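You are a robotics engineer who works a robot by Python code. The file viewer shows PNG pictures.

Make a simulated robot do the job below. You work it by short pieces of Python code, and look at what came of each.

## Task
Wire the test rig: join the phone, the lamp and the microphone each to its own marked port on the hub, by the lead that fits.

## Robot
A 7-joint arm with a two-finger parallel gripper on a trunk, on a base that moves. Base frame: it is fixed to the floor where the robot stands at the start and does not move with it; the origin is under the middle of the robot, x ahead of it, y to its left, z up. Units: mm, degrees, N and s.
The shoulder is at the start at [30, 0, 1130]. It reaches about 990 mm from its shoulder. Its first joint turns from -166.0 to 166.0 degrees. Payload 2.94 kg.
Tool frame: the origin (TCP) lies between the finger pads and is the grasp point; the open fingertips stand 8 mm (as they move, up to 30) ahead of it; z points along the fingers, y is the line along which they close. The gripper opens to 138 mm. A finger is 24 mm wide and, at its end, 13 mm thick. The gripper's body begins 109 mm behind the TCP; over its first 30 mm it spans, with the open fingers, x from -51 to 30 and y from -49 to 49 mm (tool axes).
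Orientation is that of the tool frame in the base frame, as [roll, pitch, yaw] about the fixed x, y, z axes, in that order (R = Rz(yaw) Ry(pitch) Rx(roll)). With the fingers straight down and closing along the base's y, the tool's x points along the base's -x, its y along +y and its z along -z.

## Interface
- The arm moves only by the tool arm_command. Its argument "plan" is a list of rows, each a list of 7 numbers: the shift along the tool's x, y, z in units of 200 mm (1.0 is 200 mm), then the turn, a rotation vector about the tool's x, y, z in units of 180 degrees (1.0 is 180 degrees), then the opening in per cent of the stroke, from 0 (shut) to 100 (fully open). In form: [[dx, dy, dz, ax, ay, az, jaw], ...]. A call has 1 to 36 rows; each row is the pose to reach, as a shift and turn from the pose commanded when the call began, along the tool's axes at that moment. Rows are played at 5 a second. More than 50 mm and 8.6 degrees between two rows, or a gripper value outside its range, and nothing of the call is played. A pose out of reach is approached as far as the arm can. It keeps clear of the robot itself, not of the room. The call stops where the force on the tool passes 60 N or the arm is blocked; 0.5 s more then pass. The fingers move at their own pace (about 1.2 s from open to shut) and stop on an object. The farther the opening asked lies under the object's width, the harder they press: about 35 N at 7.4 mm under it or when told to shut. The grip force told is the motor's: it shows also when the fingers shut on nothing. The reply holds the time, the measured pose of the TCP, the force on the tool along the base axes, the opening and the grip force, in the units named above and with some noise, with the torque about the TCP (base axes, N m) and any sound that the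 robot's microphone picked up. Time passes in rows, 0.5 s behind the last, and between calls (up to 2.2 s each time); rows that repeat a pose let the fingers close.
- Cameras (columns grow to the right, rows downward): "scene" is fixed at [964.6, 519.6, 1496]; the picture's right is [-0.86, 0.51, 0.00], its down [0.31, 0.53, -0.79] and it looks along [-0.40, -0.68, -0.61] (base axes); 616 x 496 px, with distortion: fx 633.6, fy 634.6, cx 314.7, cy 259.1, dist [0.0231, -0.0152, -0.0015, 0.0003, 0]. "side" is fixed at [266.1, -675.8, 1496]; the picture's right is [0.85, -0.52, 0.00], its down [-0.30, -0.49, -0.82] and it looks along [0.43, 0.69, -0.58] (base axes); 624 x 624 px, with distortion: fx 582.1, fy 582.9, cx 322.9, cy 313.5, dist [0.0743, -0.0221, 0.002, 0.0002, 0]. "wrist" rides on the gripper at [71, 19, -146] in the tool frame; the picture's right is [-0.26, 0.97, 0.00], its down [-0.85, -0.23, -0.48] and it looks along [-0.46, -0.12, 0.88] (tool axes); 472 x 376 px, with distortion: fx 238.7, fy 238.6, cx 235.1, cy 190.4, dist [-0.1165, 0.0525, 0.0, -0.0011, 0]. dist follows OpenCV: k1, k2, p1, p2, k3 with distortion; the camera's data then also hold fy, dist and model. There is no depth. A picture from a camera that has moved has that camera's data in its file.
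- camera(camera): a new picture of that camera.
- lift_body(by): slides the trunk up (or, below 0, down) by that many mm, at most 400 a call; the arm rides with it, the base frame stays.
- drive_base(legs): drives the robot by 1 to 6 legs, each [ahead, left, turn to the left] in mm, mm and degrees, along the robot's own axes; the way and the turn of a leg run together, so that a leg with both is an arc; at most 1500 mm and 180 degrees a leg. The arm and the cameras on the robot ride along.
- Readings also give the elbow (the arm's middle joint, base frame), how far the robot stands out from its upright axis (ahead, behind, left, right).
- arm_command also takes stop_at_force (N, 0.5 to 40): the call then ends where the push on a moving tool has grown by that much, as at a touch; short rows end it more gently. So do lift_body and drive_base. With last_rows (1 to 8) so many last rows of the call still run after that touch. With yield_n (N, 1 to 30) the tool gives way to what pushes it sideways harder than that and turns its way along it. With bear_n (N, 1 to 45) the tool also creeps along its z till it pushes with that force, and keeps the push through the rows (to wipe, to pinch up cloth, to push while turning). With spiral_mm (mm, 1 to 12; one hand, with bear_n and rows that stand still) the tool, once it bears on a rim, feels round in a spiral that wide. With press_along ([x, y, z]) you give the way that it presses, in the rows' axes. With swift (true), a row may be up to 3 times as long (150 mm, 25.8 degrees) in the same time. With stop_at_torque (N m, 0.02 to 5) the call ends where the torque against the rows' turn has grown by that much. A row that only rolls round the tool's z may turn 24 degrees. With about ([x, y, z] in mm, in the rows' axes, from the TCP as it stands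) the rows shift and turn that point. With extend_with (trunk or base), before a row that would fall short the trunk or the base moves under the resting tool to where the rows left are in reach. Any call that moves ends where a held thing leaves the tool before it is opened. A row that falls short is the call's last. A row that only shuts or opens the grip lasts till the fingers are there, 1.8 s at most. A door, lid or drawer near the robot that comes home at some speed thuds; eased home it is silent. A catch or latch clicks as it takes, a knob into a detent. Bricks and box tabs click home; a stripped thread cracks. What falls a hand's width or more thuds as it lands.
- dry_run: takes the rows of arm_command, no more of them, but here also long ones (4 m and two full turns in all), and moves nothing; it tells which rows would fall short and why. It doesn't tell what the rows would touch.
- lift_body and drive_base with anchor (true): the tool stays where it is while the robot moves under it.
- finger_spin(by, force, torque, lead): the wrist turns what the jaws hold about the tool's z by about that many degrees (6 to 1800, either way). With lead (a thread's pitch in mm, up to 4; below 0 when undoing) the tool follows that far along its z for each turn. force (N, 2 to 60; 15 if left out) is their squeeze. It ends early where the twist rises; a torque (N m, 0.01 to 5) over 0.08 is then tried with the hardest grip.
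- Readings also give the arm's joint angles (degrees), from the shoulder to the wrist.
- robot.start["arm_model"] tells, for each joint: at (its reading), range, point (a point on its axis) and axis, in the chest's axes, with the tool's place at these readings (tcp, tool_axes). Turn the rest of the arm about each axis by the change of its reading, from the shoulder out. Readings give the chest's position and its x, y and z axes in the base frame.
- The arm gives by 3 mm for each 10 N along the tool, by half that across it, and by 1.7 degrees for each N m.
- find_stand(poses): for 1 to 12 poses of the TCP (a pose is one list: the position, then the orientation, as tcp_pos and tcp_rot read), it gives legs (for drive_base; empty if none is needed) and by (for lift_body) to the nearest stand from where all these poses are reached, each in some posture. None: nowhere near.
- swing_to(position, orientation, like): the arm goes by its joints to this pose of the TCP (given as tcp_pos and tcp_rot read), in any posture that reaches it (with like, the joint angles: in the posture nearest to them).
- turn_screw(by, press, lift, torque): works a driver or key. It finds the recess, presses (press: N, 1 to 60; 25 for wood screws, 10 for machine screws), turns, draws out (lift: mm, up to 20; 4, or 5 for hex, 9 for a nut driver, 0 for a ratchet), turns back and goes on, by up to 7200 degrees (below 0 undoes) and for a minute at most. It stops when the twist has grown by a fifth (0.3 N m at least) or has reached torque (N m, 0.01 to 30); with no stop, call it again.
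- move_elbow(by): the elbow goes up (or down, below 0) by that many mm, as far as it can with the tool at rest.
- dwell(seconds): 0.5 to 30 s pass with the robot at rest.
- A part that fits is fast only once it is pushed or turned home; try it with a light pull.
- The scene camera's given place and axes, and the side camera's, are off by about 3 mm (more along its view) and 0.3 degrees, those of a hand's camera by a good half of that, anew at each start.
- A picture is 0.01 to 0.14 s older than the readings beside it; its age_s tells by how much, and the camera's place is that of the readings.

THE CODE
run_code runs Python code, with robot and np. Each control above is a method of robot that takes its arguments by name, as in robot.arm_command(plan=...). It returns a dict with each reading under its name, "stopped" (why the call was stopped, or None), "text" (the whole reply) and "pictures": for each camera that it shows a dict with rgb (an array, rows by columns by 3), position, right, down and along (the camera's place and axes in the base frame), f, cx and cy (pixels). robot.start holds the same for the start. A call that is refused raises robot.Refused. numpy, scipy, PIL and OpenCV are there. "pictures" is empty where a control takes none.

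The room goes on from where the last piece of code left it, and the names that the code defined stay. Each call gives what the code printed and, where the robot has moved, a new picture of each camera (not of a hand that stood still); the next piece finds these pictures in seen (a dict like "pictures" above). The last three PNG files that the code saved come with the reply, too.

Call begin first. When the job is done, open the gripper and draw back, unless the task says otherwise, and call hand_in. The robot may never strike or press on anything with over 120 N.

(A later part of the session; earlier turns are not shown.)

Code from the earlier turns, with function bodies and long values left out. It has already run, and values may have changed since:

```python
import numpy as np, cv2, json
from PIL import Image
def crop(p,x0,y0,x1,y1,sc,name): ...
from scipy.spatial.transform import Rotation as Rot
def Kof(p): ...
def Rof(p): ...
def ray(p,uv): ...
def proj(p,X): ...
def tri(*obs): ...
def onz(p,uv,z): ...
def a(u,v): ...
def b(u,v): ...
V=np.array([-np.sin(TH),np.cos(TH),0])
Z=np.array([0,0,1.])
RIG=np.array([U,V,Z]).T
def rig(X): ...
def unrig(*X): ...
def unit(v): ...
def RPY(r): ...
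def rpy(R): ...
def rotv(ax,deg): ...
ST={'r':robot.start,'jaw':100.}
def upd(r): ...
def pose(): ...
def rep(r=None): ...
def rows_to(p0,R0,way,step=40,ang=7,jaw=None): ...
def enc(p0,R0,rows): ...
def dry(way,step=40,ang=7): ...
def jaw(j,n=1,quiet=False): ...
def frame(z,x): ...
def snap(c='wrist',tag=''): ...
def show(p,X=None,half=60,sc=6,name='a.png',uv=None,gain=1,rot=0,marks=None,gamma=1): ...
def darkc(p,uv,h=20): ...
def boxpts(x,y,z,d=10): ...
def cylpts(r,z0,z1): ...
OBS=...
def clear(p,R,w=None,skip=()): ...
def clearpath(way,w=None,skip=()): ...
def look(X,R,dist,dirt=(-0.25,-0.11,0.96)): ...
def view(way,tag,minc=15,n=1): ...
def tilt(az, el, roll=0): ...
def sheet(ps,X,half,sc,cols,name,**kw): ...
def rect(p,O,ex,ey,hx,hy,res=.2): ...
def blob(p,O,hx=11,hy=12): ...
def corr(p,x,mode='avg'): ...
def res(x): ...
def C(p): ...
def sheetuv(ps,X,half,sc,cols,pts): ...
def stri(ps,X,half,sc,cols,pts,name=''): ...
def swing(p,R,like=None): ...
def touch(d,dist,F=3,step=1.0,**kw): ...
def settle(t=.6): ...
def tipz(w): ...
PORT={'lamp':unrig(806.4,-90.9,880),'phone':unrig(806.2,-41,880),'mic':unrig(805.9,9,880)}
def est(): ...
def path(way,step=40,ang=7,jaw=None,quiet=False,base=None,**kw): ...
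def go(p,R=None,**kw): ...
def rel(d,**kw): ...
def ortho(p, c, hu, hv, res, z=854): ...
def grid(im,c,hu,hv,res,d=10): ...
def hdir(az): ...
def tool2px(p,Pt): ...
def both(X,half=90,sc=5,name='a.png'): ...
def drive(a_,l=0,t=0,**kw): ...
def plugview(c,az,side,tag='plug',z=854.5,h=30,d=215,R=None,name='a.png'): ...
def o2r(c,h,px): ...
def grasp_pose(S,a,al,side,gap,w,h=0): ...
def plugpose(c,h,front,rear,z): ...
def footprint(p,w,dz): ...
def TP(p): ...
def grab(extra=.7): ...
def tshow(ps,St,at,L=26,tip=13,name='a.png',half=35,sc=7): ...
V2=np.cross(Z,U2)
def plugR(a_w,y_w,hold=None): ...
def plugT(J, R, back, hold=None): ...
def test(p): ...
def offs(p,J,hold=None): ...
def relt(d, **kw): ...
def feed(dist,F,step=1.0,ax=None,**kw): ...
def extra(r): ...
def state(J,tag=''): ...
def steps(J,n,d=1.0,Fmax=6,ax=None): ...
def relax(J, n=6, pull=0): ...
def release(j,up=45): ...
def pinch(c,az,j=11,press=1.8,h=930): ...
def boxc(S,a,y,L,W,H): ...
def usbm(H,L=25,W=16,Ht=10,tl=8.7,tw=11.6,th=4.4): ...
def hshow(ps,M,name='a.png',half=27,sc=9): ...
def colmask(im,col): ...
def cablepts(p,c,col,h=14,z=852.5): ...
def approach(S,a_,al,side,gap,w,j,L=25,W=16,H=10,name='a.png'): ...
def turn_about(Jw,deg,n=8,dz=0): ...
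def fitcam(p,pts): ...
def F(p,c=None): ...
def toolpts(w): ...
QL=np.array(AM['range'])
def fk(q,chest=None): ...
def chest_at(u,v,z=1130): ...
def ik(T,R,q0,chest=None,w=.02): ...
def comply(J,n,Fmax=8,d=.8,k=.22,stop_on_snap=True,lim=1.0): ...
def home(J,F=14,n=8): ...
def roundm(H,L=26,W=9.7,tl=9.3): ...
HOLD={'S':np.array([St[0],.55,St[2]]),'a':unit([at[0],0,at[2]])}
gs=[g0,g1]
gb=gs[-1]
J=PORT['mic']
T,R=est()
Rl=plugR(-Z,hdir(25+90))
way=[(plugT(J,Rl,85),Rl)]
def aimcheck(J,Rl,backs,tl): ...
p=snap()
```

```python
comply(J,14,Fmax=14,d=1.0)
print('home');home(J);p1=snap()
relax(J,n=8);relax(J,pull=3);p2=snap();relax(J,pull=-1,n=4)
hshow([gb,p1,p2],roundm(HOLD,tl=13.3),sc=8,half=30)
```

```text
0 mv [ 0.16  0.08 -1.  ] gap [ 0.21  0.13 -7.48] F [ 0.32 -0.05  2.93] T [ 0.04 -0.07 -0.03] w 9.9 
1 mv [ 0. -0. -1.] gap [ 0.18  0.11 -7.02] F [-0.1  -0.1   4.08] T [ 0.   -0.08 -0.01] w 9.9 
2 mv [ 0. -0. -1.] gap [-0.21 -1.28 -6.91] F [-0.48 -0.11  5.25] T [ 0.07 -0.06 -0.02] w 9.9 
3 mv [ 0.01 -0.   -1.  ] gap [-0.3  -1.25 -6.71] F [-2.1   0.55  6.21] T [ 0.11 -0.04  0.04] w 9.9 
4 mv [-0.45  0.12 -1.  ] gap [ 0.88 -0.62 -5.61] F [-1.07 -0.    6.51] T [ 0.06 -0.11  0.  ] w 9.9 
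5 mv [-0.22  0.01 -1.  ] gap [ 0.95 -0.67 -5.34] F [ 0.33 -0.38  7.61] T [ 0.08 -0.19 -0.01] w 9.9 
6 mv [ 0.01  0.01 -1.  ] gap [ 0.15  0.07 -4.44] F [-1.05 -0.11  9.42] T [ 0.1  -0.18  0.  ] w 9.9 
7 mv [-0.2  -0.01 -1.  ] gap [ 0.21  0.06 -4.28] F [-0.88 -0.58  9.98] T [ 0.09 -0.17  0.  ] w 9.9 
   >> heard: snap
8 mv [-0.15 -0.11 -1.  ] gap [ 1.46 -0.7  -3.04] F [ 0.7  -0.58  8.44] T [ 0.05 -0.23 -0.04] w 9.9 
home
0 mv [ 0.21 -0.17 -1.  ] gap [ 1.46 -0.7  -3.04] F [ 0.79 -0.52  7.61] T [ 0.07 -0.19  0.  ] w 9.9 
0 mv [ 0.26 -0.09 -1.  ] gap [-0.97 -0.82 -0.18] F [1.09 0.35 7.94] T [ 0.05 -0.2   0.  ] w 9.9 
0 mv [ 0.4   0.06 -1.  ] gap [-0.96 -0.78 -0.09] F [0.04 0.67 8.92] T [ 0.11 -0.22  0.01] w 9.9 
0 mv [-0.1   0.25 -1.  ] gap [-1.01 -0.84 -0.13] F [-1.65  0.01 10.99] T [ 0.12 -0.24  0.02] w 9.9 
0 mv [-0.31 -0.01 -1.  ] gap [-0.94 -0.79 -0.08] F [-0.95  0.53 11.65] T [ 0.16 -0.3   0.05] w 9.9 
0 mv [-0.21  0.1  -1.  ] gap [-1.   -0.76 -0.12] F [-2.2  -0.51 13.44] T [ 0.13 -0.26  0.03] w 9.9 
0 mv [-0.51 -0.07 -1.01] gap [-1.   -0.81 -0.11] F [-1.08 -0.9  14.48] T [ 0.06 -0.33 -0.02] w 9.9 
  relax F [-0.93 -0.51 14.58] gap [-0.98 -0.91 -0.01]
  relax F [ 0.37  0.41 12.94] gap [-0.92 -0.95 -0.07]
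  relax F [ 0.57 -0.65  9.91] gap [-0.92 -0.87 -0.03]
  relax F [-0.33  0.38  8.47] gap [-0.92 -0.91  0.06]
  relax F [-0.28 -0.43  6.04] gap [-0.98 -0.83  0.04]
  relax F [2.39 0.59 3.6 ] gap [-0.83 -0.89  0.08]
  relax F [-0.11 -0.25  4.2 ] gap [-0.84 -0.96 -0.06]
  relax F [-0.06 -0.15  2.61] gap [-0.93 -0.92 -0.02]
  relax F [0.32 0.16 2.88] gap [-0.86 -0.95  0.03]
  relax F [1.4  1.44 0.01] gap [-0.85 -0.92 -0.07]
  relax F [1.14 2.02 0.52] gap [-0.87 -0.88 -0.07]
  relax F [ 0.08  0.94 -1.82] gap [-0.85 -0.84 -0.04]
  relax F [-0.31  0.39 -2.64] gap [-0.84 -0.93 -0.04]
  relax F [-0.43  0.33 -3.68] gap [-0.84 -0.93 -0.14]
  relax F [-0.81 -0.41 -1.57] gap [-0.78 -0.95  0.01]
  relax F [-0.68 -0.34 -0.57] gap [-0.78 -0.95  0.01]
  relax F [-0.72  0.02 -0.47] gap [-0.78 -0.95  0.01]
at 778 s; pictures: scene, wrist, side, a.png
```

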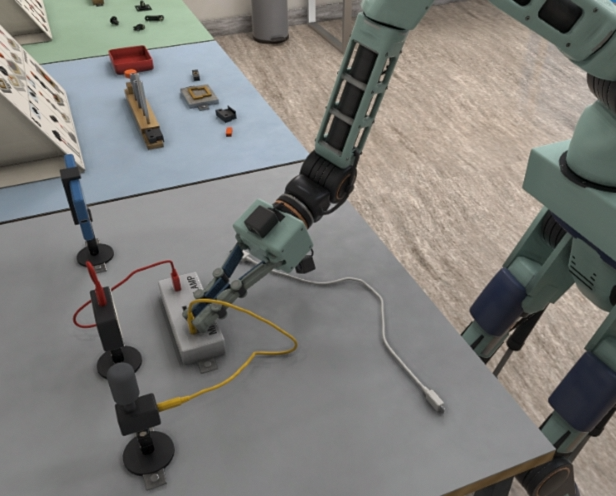

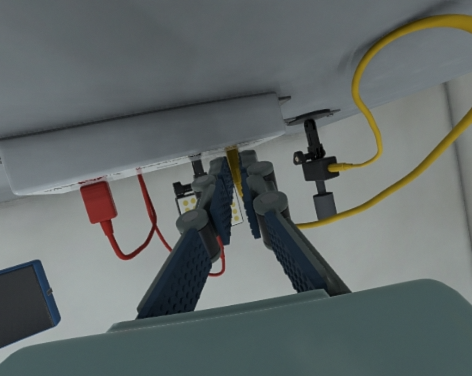

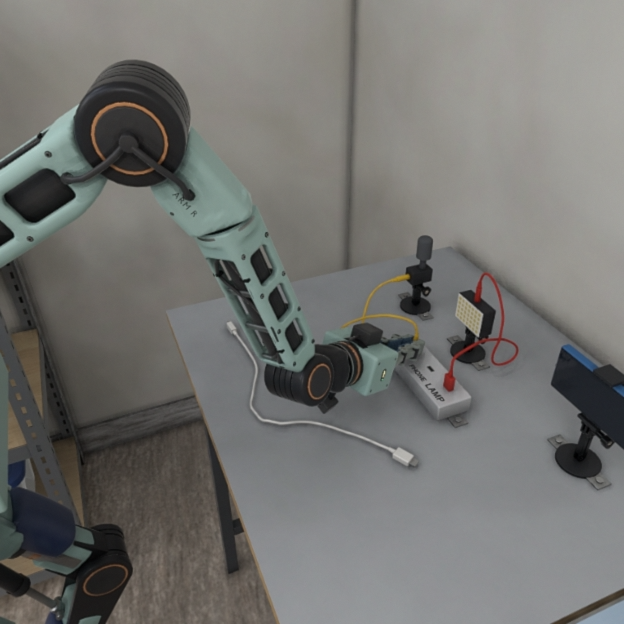

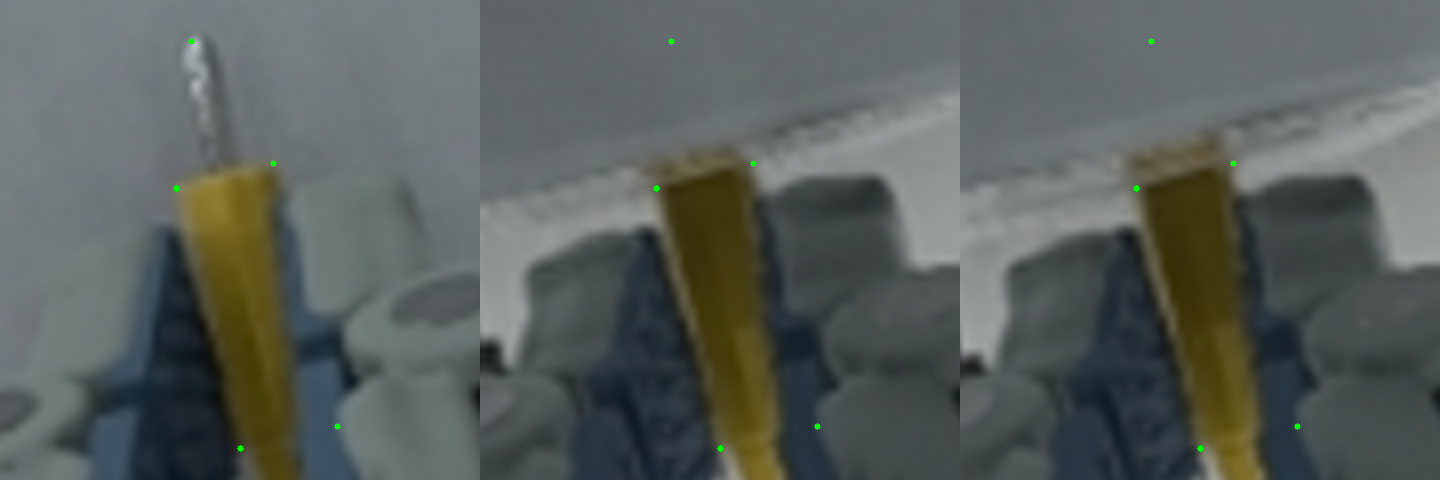

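```python
release(14,65)
p=snap();show(C(p),J+10*Z,60,6,'b.png',gamma=.8)
OBS['yelA']=((690,815),(0,190),(880,960))
way=[(unrig(700,-50,1020),tilt(20,55)),(unrig(670,-80,1060),tilt(20,15)),(unrig(660,-100,1060),frame(-Z,hdir(200)))]
print(dry(way),clearpath(way));path(way,step=25,ang=4,jaw=60)
drive(40,-110,anchor=True);rep()
```

```text
open 19.5 [-0.12  0.   -0.23]
t 782.7 pos [716.9, -132.5, 928.0] rig [728.52 -27.62 928.  ] rot [179.6, 68.2, -163.7] F [0.3, 0.4, 0.5] T [-0.01, -0.01, -0.04] w 19.5 g 0.0 q [20.6, 45.7, -1.8, 120.1, 127.9, 59.8, -166.9]  
b.png origin 174 80 scale 6
every row is in reach ((-2.8, 'fing', 'yelA'), 0, 19)
t 787.0 pos [639.2, -194.7, 1060.4] rig [ 660.61 -100.39 1060.4 ] rot [-180.0, 0.0, -168.2] F [0.3, -0.1, 0.2] T [0.01, -0.02, 0.02] w 82.5 g 0.0 q [-5.1, 31.7, -26.2, 82.0, 14.3, 69.5, -42.5]  
drive 40 -110 took 3.0 None [137.06 -98.55   0.  ] -8.2
t 790.5 pos [639.9, -194.8, 1060.5] rig [ 661.32 -100.39 1060.5 ] rot [180.0, 0.1, -168.4] F [0.1, -0.4, 0.6] T [0.0, 0.03, 0.02] w 82.5 g 0.1 q [-17.8, 22.9, -24.4, 94.8, 10.3, 64.4, -29.1]
at 790 s; pictures: scene, wrist, side, b.png
```

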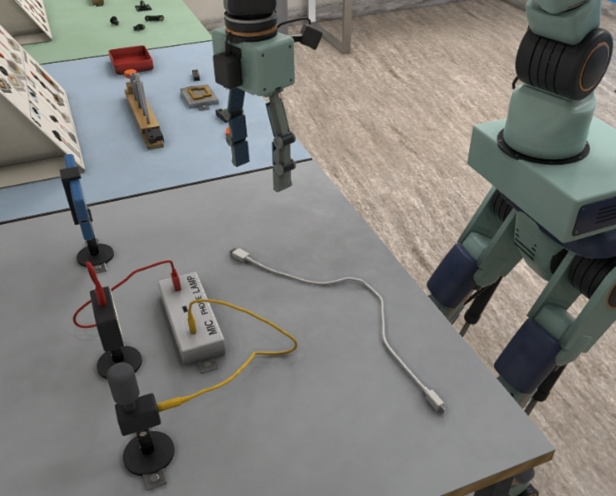

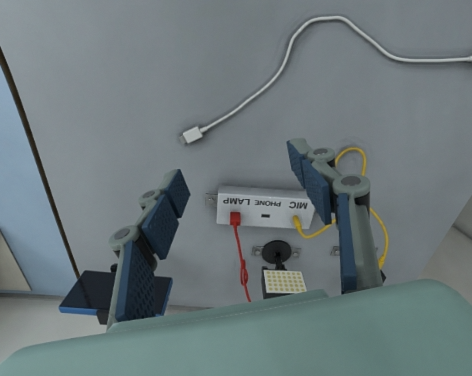

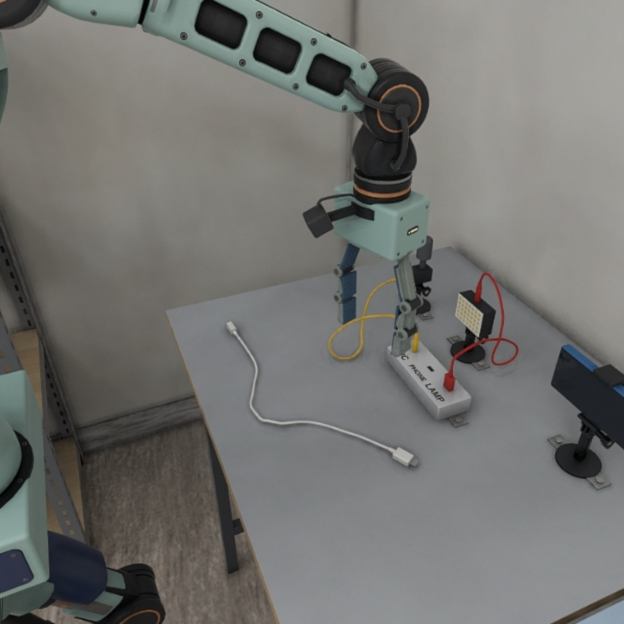

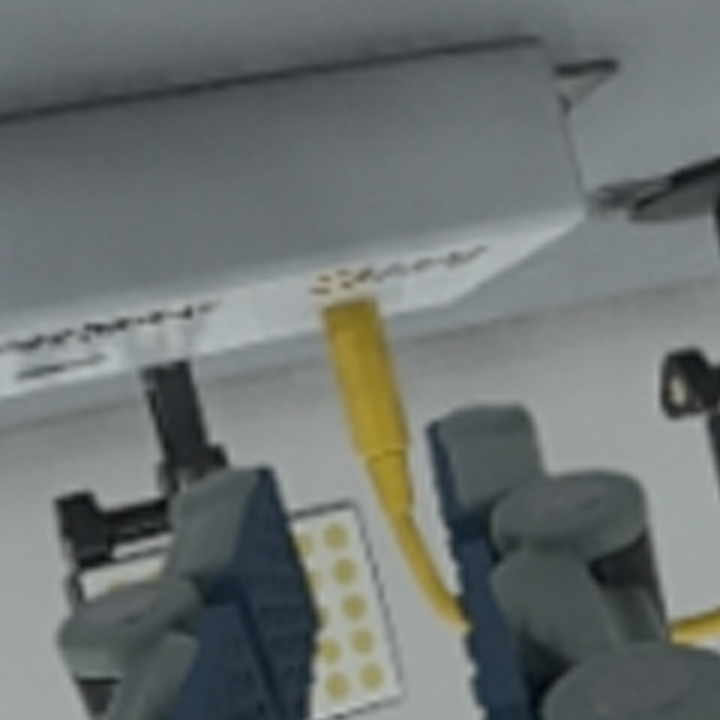

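```python
import inspect
a_=snap('scene');b_=snap('side')
Image.fromarray(cv2.resize(a_['rgb'],None,fx=2,fy=2,interpolation=cv2.INTER_CUBIC)).save('a.png')
Image.fromarray(cv2.resize(b_['rgb'],None,fx=2,fy=2,interpolation=cv2.INTER_CUBIC)).save('b.png')
rep()
```

```text
t 790.5 pos [639.9, -194.8, 1060.5] rig [ 661.32 -100.39 1060.5 ] rot [180.0, 0.1, -168.4] F [0.1, -0.4, 0.6] T [0.0, 0.03, 0.02] w 82.5 g 0.1 q [-17.8, 22.9, -24.4, 94.8, 10.3, 64.4, -29.1]
at 790 s; pictures: a.png, b.png
```

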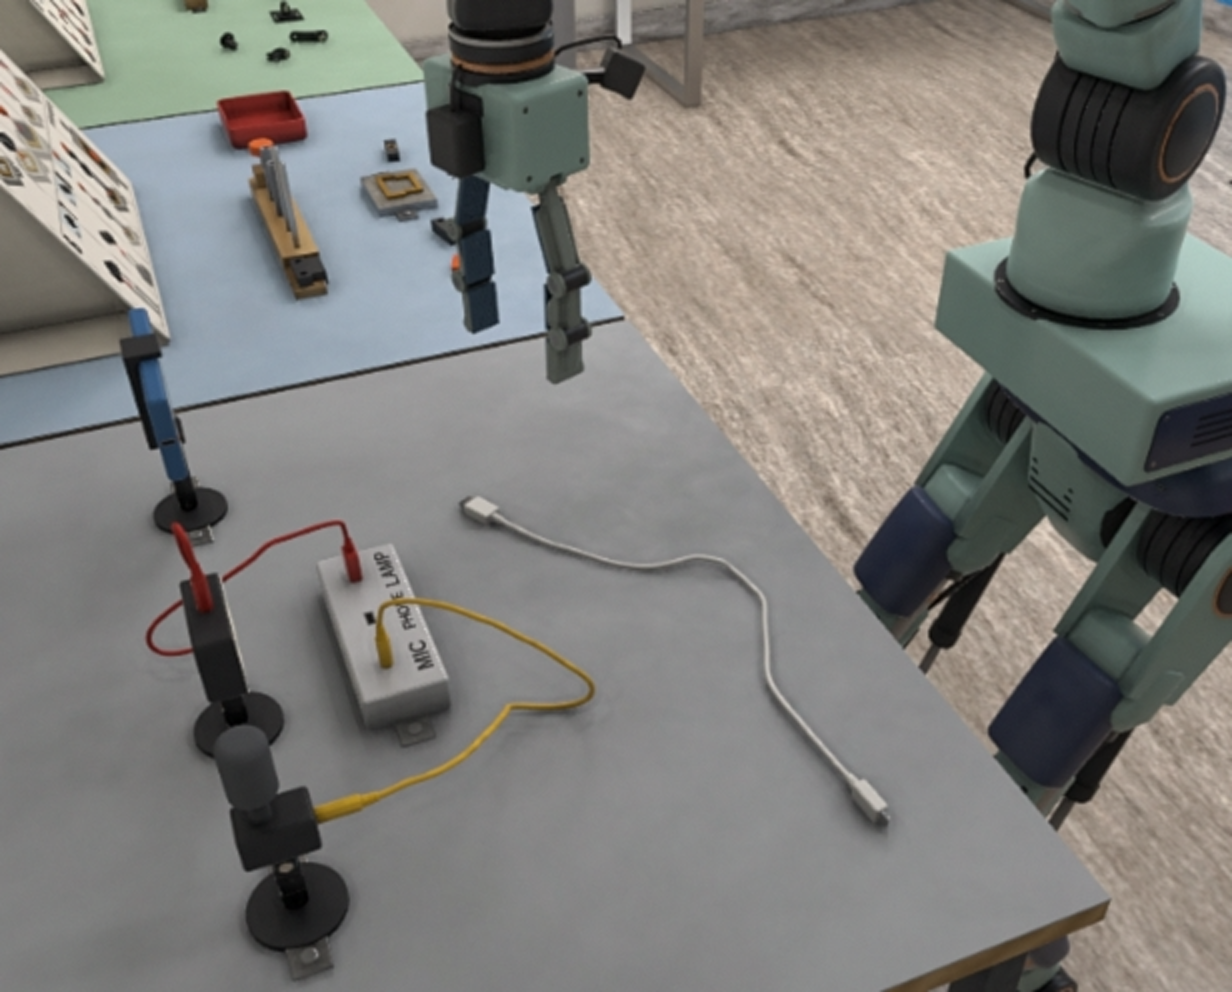

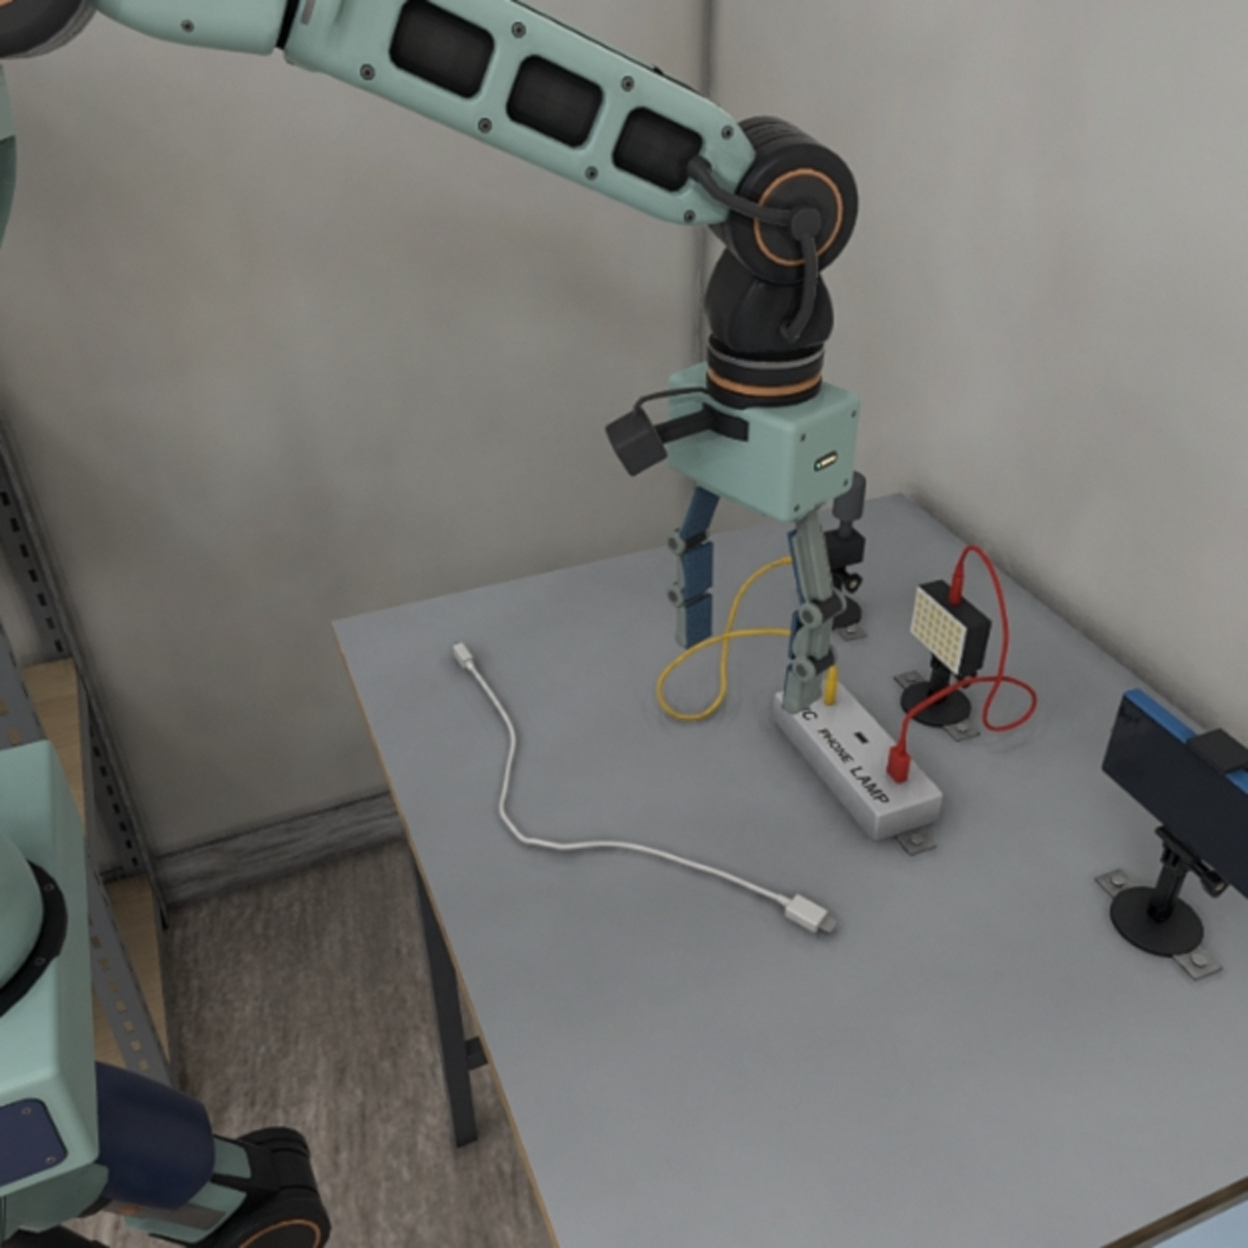

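```python
print(QL.T)
cA=(692,-168)
p=plugview(cA,-57,1,'wA',z=860)
rep()
```

```text
[[-164.  -84. -147.    2. -164. -115. -172.]
 [ 164.  118.  147.  147.  164.  115.  172.]]
wA 196 (50.9, 'fing', 'hub') err [-2.   -0.61  0.89] [2.8, 33.5, -1.4, 99.9, 1.1, 46.5, -127.7] 
t 794.5 pos [647.1, -222.0, 928.1] rig [ 672.37 -126.26  928.1 ] rot [-179.9, 0.0, -65.2] F [0.0, 0.2, -0.3] T [0.02, 0.03, -0.03] w 82.5 g 0.1 q [2.8, 33.5, -1.4, 99.9, 1.1, 46.5, -127.7]
at 794 s; pictures: scene, wrist, side, a.png
```

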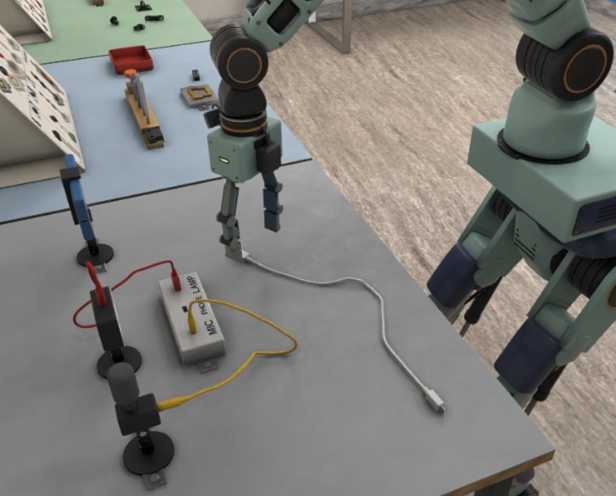

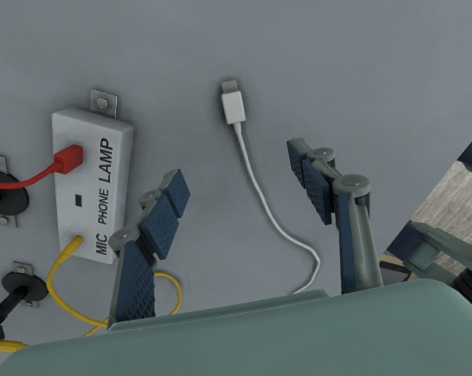

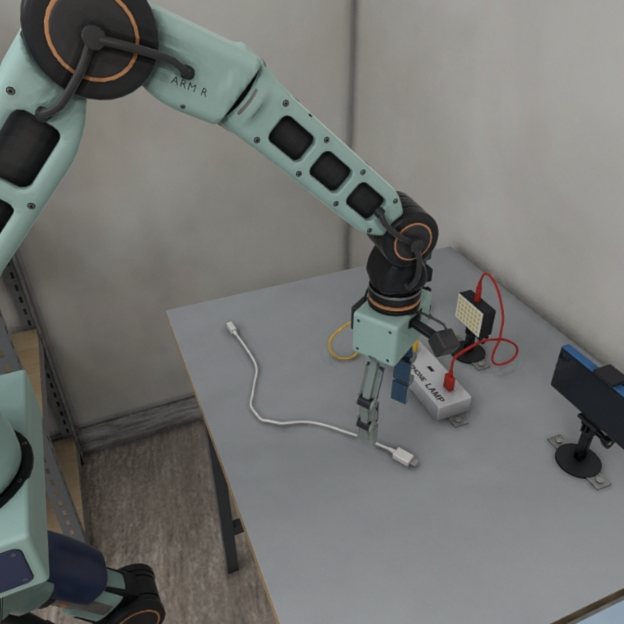

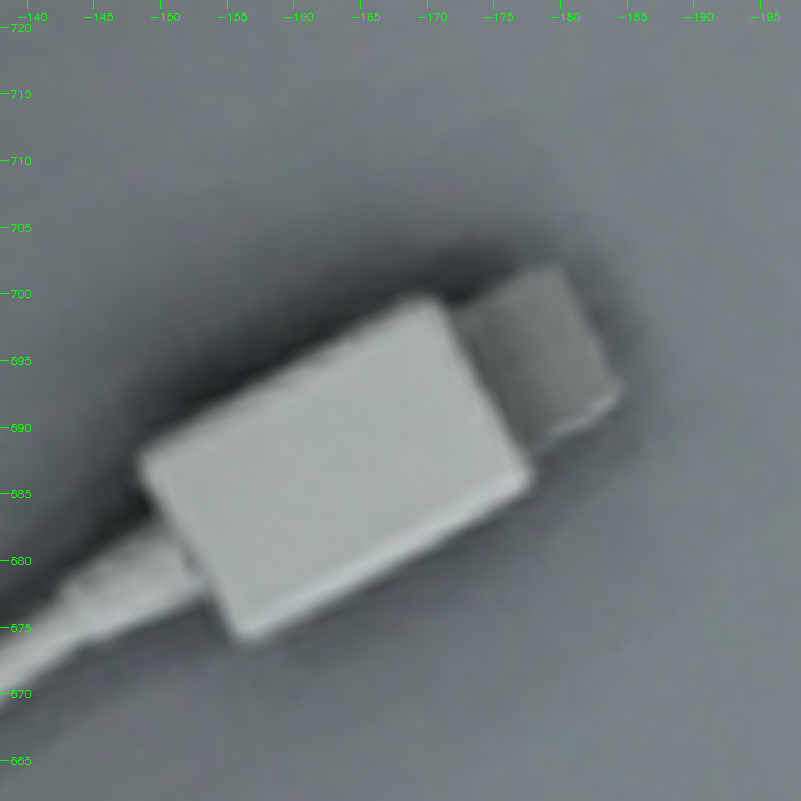

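```python
S,a_=plugpose(cA,30,[(432,291),(536,483)],[(135,455),(240,647)],855)
T,R=grasp_pose(S,a_,22,1,1.5,16)
St=R.T@(S-T);at=R.T@a_;print(St,at)
H={'S':St,'a':at}
J=PORT['phone'];Rh=plugR(-Z,V2,H);print(rig(Rh.T), rig(J))
Th=plugT(J,Rh,0,H);print(rig(Th),clear(Th,Rh,16)[:5])
for bu,bv in [(137,-99),(137,-41),(75,-41),(75,-150),(137,-150),(75,50),(100,-200)]:
  for zc in (1130,1030):
    print(bu,bv,zc,ik(Th,Rh,[0,40,0,100,0,-40,0],chest_at(bu,bv,zc)),ik(Th,Rh,[0,40,0,100,150,40,-150],chest_at(bu,bv,zc)))
print(ST['r']['text'])
```

```text
shoulder [ 692.98 -174.3 ] len 25.41252459418391 az -61.052152998772186
[11.9  -0.   33.19] [ 0.93 -0.    0.37]
[[-0.37 -0.   -0.93]
 [-0.    1.    0.  ]
 [ 0.93  0.   -0.37]] [806.2 -41.  880. ]
[779.89 -41.13 903.46] [(0.5, 'fing', 'hub'), (4.8, 'body', 'yelA'), (9.9, 'fing2', 'hub'), (11.1, 'fing2', 'yelA'), (19.1, 'fing2', 'redA')]
137 -99 1130 (array([ -7.,  47.,   2., 126.,   9., -61.,  -3.]), 0.0) (array([-76., 118., -86., 125., 164.,  58., -55.]), 9.9)
137 -99 1030 (array([ -8.,  31.,   1., 129.,  11., -48.,  -5.]), 0.0) (array([ -68.,   68.,  -73.,  129.,  164.,   51., -107.]), 0.1)
137 -41 1130 (array([  0.,  47.,   0., 126.,  -1., -62.,   0.]), 0.0) (array([ -56.,   82.,  -69.,  125.,  164.,   63., -101.]), 18.4)
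137 -41 1030 (array([  0.,  30.,   0., 130.,  -1., -48.,   0.]), 0.0) (array([ -52.,   53.,  -62.,  130.,  164.,   55., -128.]), 0.1)
75 -41 1130 (array([  0.,  50.,   0., 115.,  -1., -53.,   0.]), 0.0) (array([-53.,  86., -71., 114., 164.,  57., -96.]), 13.9)
75 -41 1030 (array([  0.,  35.,   0., 118.,  -1., -42.,   0.]), 0.0) (array([ -42.,   50.,  -52.,  118.,  164.,   47., -133.]), 0.1)
75 -150 1130 (array([-13.,  51.,   2., 112.,  17., -52.,  -7.]), 0.0) (array([-73., 118., -90., 112., 164.,  49., -52.]), 1.2)
75 -150 1030 (array([-14.,  37.,  -0., 115.,  20., -41., -10.]), 0.0) (array([ -66.,   68.,  -70.,  115.,  164.,   39., -105.]), 0.1)
137 -150 1130 (array([-14.,  48.,   3., 123.,  18., -60.,  -5.]), 0.0) (array([-82., 118., -85., 123., 164.,  51., -52.]), 3.4)
137 -150 1030 (array([-14.,  32.,   2., 127.,  21., -48.,  -9.]), 0.0) (array([-76.,  72., -76., 127., 164.,  44., -99.]), 0.1)
75 50 1130 (array([ 11.,  51.,  -1., 113., -15., -52.,   6.]), 0.0) (array([  -3.,   53.,  -19.,  113.,  164.,   55., -160.]), 0.3)
75 50 1030 (array([ 13.,  36.,   0., 116., -18., -41.,   9.]), 0.0) (array([   2.,   37.,  -12.,  116.,  159.,   43., -162.]), 0.0)
100 -200 1130 (array([-19.,  51.,   4., 114.,  25., -54., -10.]), 0.0) (array([-80., 108., -82., 114., 164.,  41., -62.]), 0.1)
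100 -200 1030 (array([-20.,  36.,   2., 117.,  30., -44., -15.]), 0.0) (array([-76.,  71., -73., 117., 164.,  34., -99.]), 0.1)
t: 794.5
tcp_pos: [647.1, -222.0, 928.1]
tcp_rot: [-179.9, 0.0, -65.2]
force: [0.0, 0.2, -0.3]
mean force: [-0.14, 0.1, 0.47]
ft_torque: [0.02, 0.03, -0.03]
width: 82.5
grasp_force: 0.1
joint angles: [2.8, 33.5, -1.4, 99.9, 1.1, 46.5, -127.7]
elbow: [376.8, -161.9, 1414.6]
trunk travel left (down, up): [-353.0, 100.0]
robot x, y, heading: [121.4, -117.4, -8.2]
stands out: [592.0, 283.0, 283.0, 283.0]
chest position: [123.3, -114.2, 1132.0]
chest axes: [[0.99, -0.1412, 0.0], [0.1412, 0.99, 0.0], [0.0, 0.0, 1.0]]
at 794 s; pictures: none, as the robot has not moved
```

```python
T,R,p=approach(S,a_,22,1,1.5,16,18)
rep()
```

```text
every row is in reach ((15.5, 'fing', 'table'), 7, 8)
t 797.0 pos [650.4, -251.9, 898.3] rig [ 679.95 -155.37  898.3 ] rot [179.8, -22.0, -69.1] F [-0.6, 0.8, 0.7] T [-0.02, 0.0, -0.02] w 24.9 g 0.1 q [-18.3, 35.6, -18.7, 109.7, -19.7, 28.2, -98.4]  
a.png origin 190 123 scale 8
t 797.6 pos [650.5, -251.8, 898.5] rig [ 680.04 -155.26  898.5 ] rot [179.9, -22.0, -69.1] F [-0.2, 0.4, -0.2] T [-0.01, 0.03, 0.01] w 24.9 g 0.1 q [-18.3, 35.6, -18.6, 109.7, -19.7, 28.2, -98.4]
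at 798 s; pictures: scene, wrist, side, a.png
```

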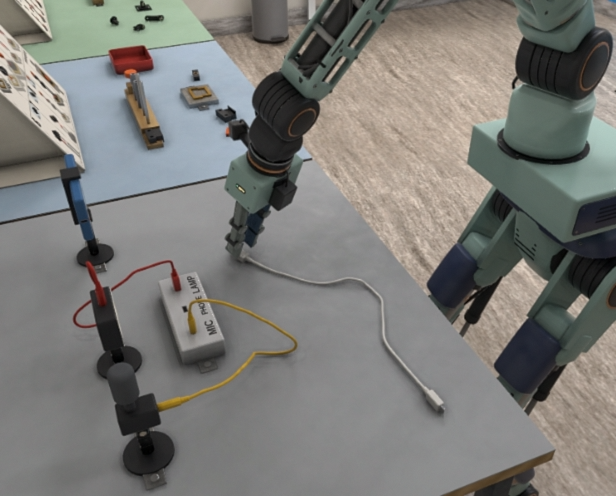

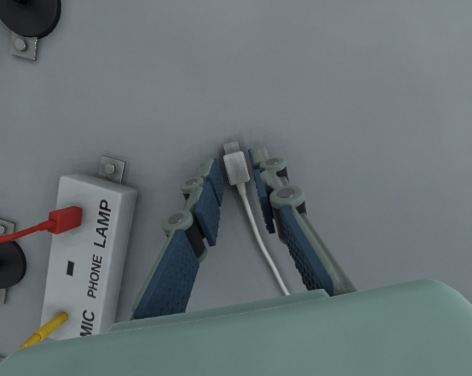

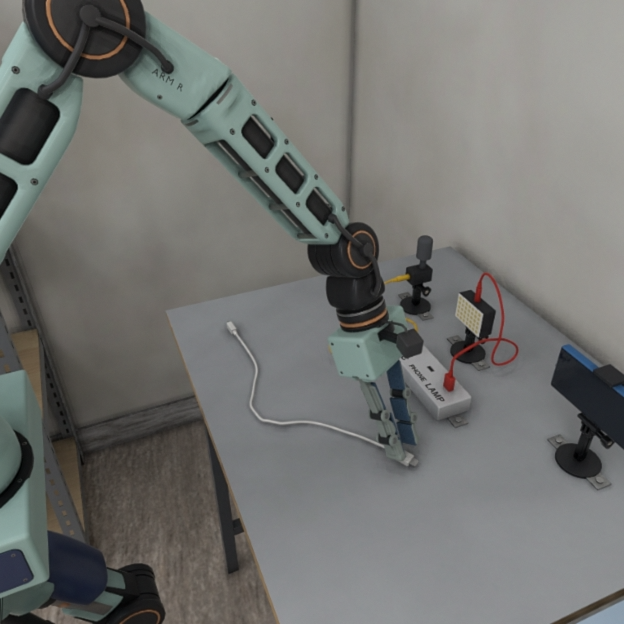

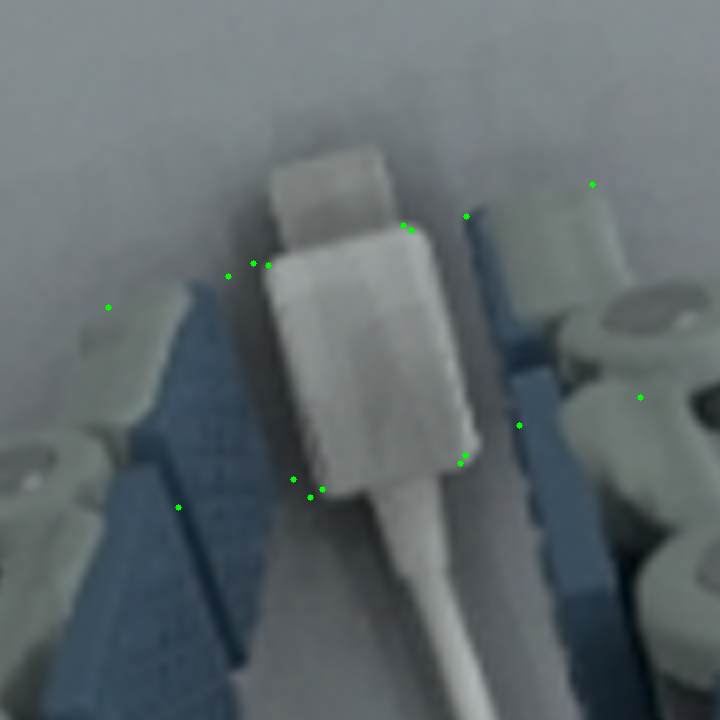

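```python
g0,g1=grab(.8)
T,R=test(g1);St=R.T@(S-T);at=R.T@a_;print(St,at)
HOLD={'S':np.array([St[0],.55,St[2]]),'a':unit([at[0],0,at[2]])}
rel([0,0,4],step=2,quiet=True);settle();g2=snap();rep()
hshow([g0,g1,g2],usbm(HOLD))
```

```text
t 800.7 pos [651.8, -251.0, 882.2] rig [ 681.21 -154.28  882.2 ] rot [179.9, -22.0, -69.1] F [-0.5, -0.2, -0.4] T [0.0, 0.0, 0.03] w 24.9 g 0.1 q [-18.3, 37.6, -18.7, 109.7, -19.9, 26.3, -97.4] STOP stopped in row 10: the force on the tool changed by as much as was asked; the commanded pose now lies on the row's line, as far along as the tool got
F [-0.12 -0.44  2.4 ]
t 802.8 pos [651.7, -251.2, 880.6] rig [ 681.14 -154.49  880.6 ] rot [180.0, -22.0, -69.3] F [1.2, -0.2, 2.8] T [-0.02, -0.01, 0.03] w 17.4 g 34.7 q [-18.4, 37.6, -18.7, 109.8, -19.9, 26.1, -97.3]  
F [ 0.28 -0.49  2.65]
[11.75 -1.2  32.12] [0.93 0.   0.38]
t 804.7 pos [652.1, -251.3, 885.2] rig [ 681.55 -154.53  885.2 ] rot [179.9, -22.0, -69.3] F [0.1, 0.1, 0.8] T [0.02, 0.03, -0.03] w 17.4 g 34.8 q [-18.3, 37.2, -18.6, 109.7, -19.9, 26.5, -97.5]
at 805 s; pictures: scene, wrist, side, a.png
```

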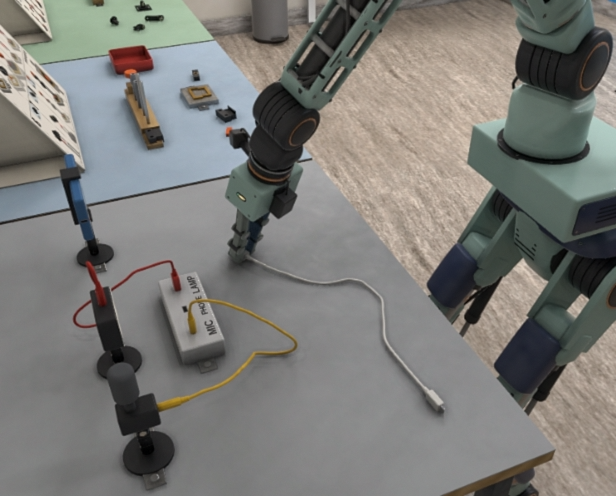

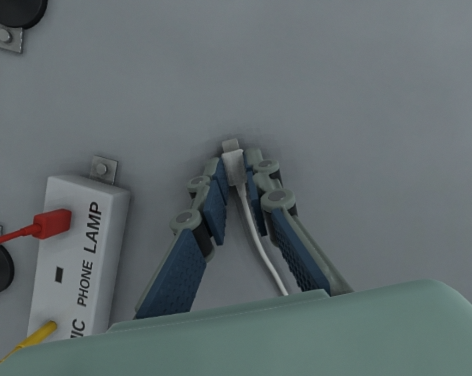

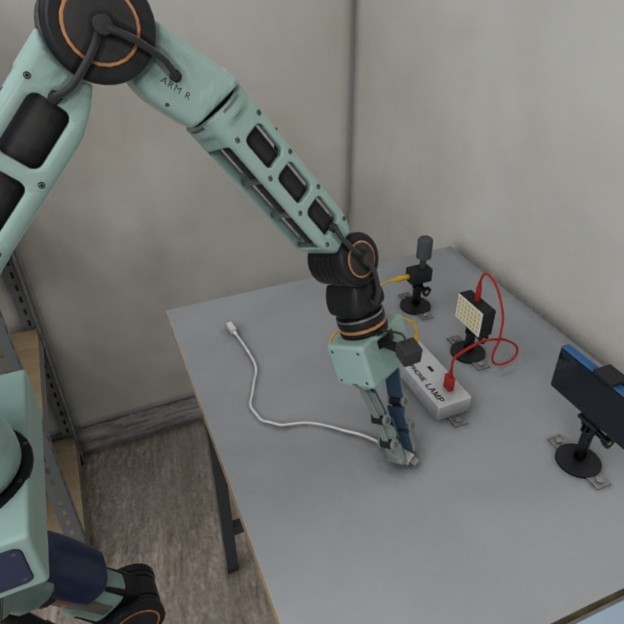

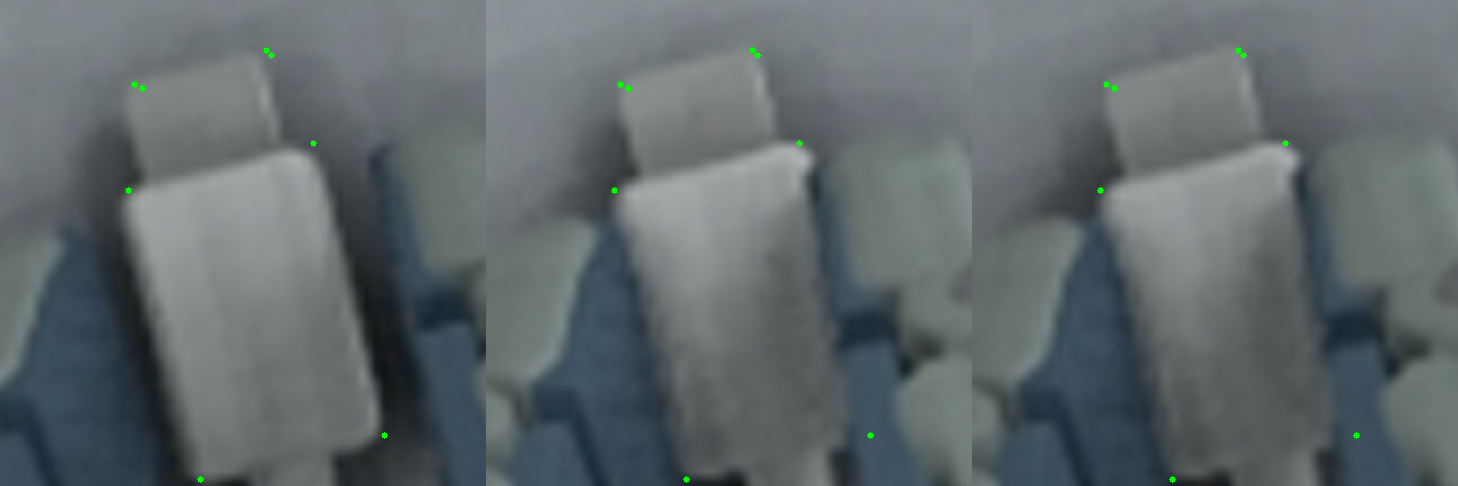

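```python
def Rap(az,p):
    a=np.cos(np.radians(p))*hdir(az)-np.sin(np.radians(p))*Z
    return plugR(a,hdir(az-90))
def ptS(u,v,z,R): return unrig(u,v,z)-R@HOLD['S']
print(np.degrees(Rot.from_matrix(pose()[1].T@Rap(-61,0)).magnitude()))
rel([0,0,15],step=4,quiet=True);print(ST['r']['width'])
way=[(ptS(690,-170,910,Rap(-61,10)),Rap(-61,10)),(ptS(680,-160,950,Rap(-70,35)),Rap(-70,35)),(ptS(665,-140,960,Rap(-110,42)),Rap(-110,42))]
print(dry(way),clearpath(way,17))
path(way,step=12,ang=4);settle();g3=snap();hshow([g2,g3],usbm(HOLD))
```

```text
0.10312492384937622
17.4
every row is in reach ((31.7, 'fing', 'table'), 0, 18)
t 810.7 pos [637.1, -235.2, 993.9] rig [ 664.38 -140.77  993.9 ] rot [-179.9, 20.0, -118.3] F [-1.2, 0.5, -0.3] T [-0.01, 0.02, 0.01] w 17.4 g 34.9 q [15.4, 26.0, -1.1, 102.7, 26.0, 52.8, -102.3]
at 811 s; pictures: scene, wrist, side, a.png
```

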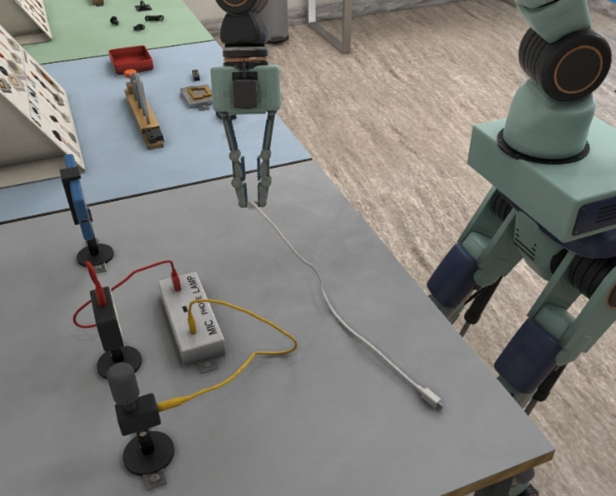

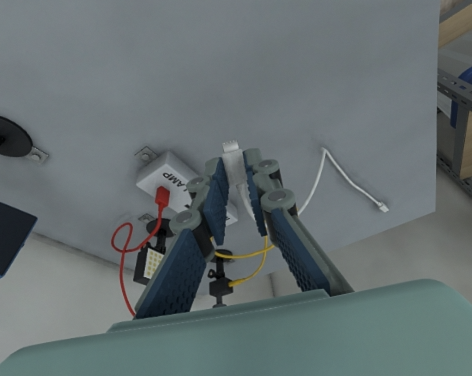

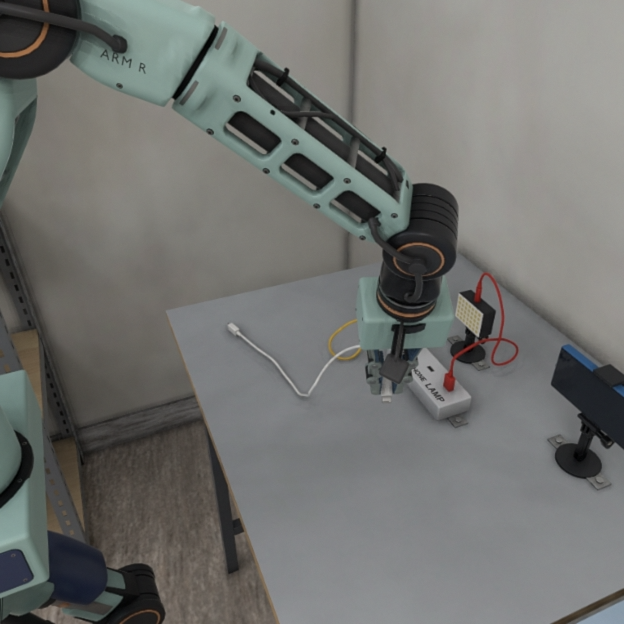

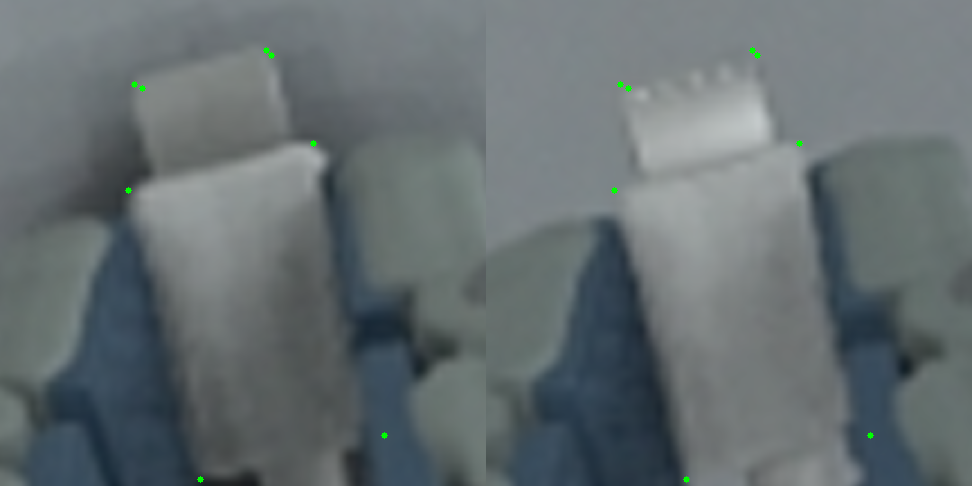

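```python
way=[(ptS(665,-110,965,Rap(-150,45)),Rap(-150,45)),(ptS(680,-99,965,Rap(-180,50)),Rap(-180,50))]
print(dry(way),clearpath(way,17))
path(way,step=12,ang=4);settle();g4=snap();hshow([g2,g4],usbm(HOLD))
print(rig(ST['r']['chest position']),rig(ST['r']['elbow']))
```

```text
every row is in reach ((79.0, 'fing', 'yelA'), 15, 16)
t 815.5 pos [654.1, -196.3, 998.5] rig [675.59 -99.82 998.5 ] rot [179.9, 28.1, 171.6] F [0.3, -0.1, -0.5] T [0.01, 0.0, 0.01] w 17.4 g 35.1 q [-17.1, 14.6, -20.2, 124.1, 21.8, 15.0, -20.7]  
[ 138.49  -95.2  1132.  ] [ 289.91  -69.07 1473.8 ]
at 816 s; pictures: scene, wrist, side, a.png
```

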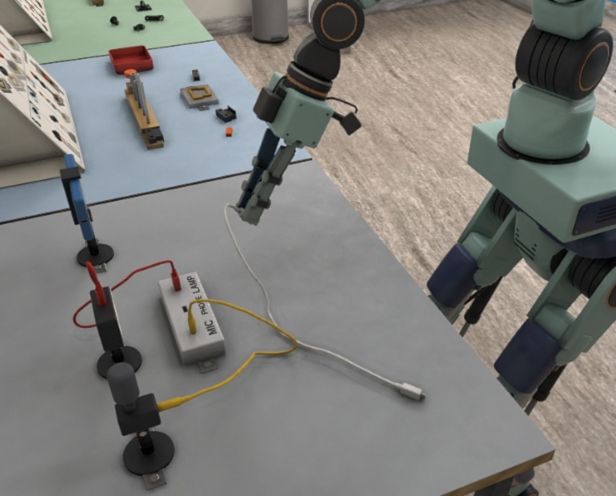

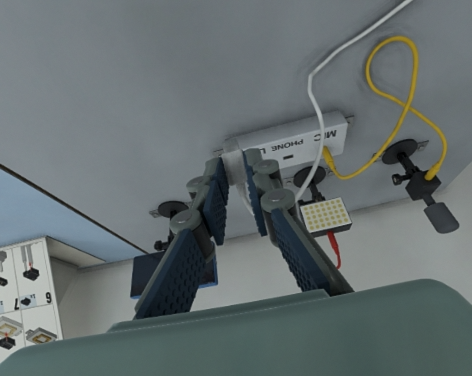

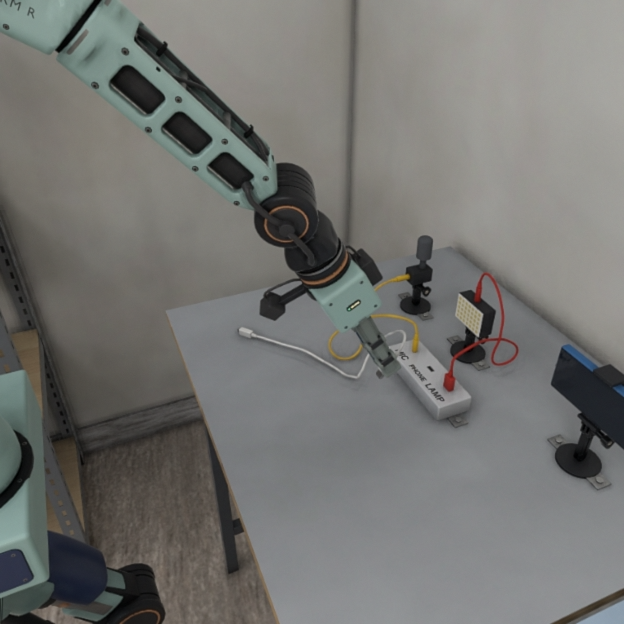

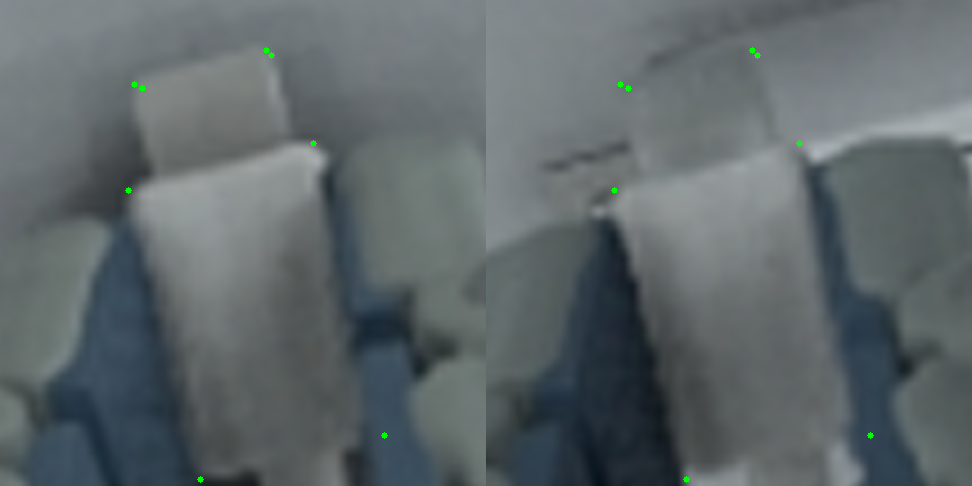

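```python
Rh=plugR(-Z,V2);q0=np.array(ST['r']['joint angles'])
ch=(np.array(ST['r']['chest position']),RIG)
print(fk(q0,ch)[0],pose()[0])
Tg=ptS(745,-80,980,Rh);q1,e=ik(Tg,Rh,[0,25,0,135,0,-45,0],ch);print(q1,e)
for t in np.linspace(0,1,6):
    p_,R_,_=fk(q0+(q1-q0)*t,ch);print(rig(p_),rig(R_[:,2]),clear(p_,R_,17)[0])
print(dry([(Tg,Rh)]))
```

```text
[ 653.69 -199.12  996.66] [ 654.  -196.3  998.7]
[ -2.  26.   1. 141.   3. -56.  -1.] 0.0
[ 675.59 -102.67  996.66] [ 0.47 -0.   -0.88] (81.8, 'fing', 'yelA')
[ 694.31 -116.95  984.86] [ 0.58 -0.07 -0.81] (79.2, 'fing', 'redA')
[ 709.59 -121.12  980.9 ] [ 0.69 -0.11 -0.72] (61.8, 'fing', 'redA')
[ 720.31 -114.99  983.91] [ 0.78 -0.1  -0.61] (51.8, 'fing', 'redA')
[725.08 -99.77 993.48] [ 0.87 -0.06 -0.49] (54.0, 'fing', 'redA')
[ 722.61  -77.98 1009.61] [ 0.93  0.01 -0.36] (60.2, 'fing2', 'yelA')
every row is in reach
at 816 s; pictures: scene, wrist, side
```

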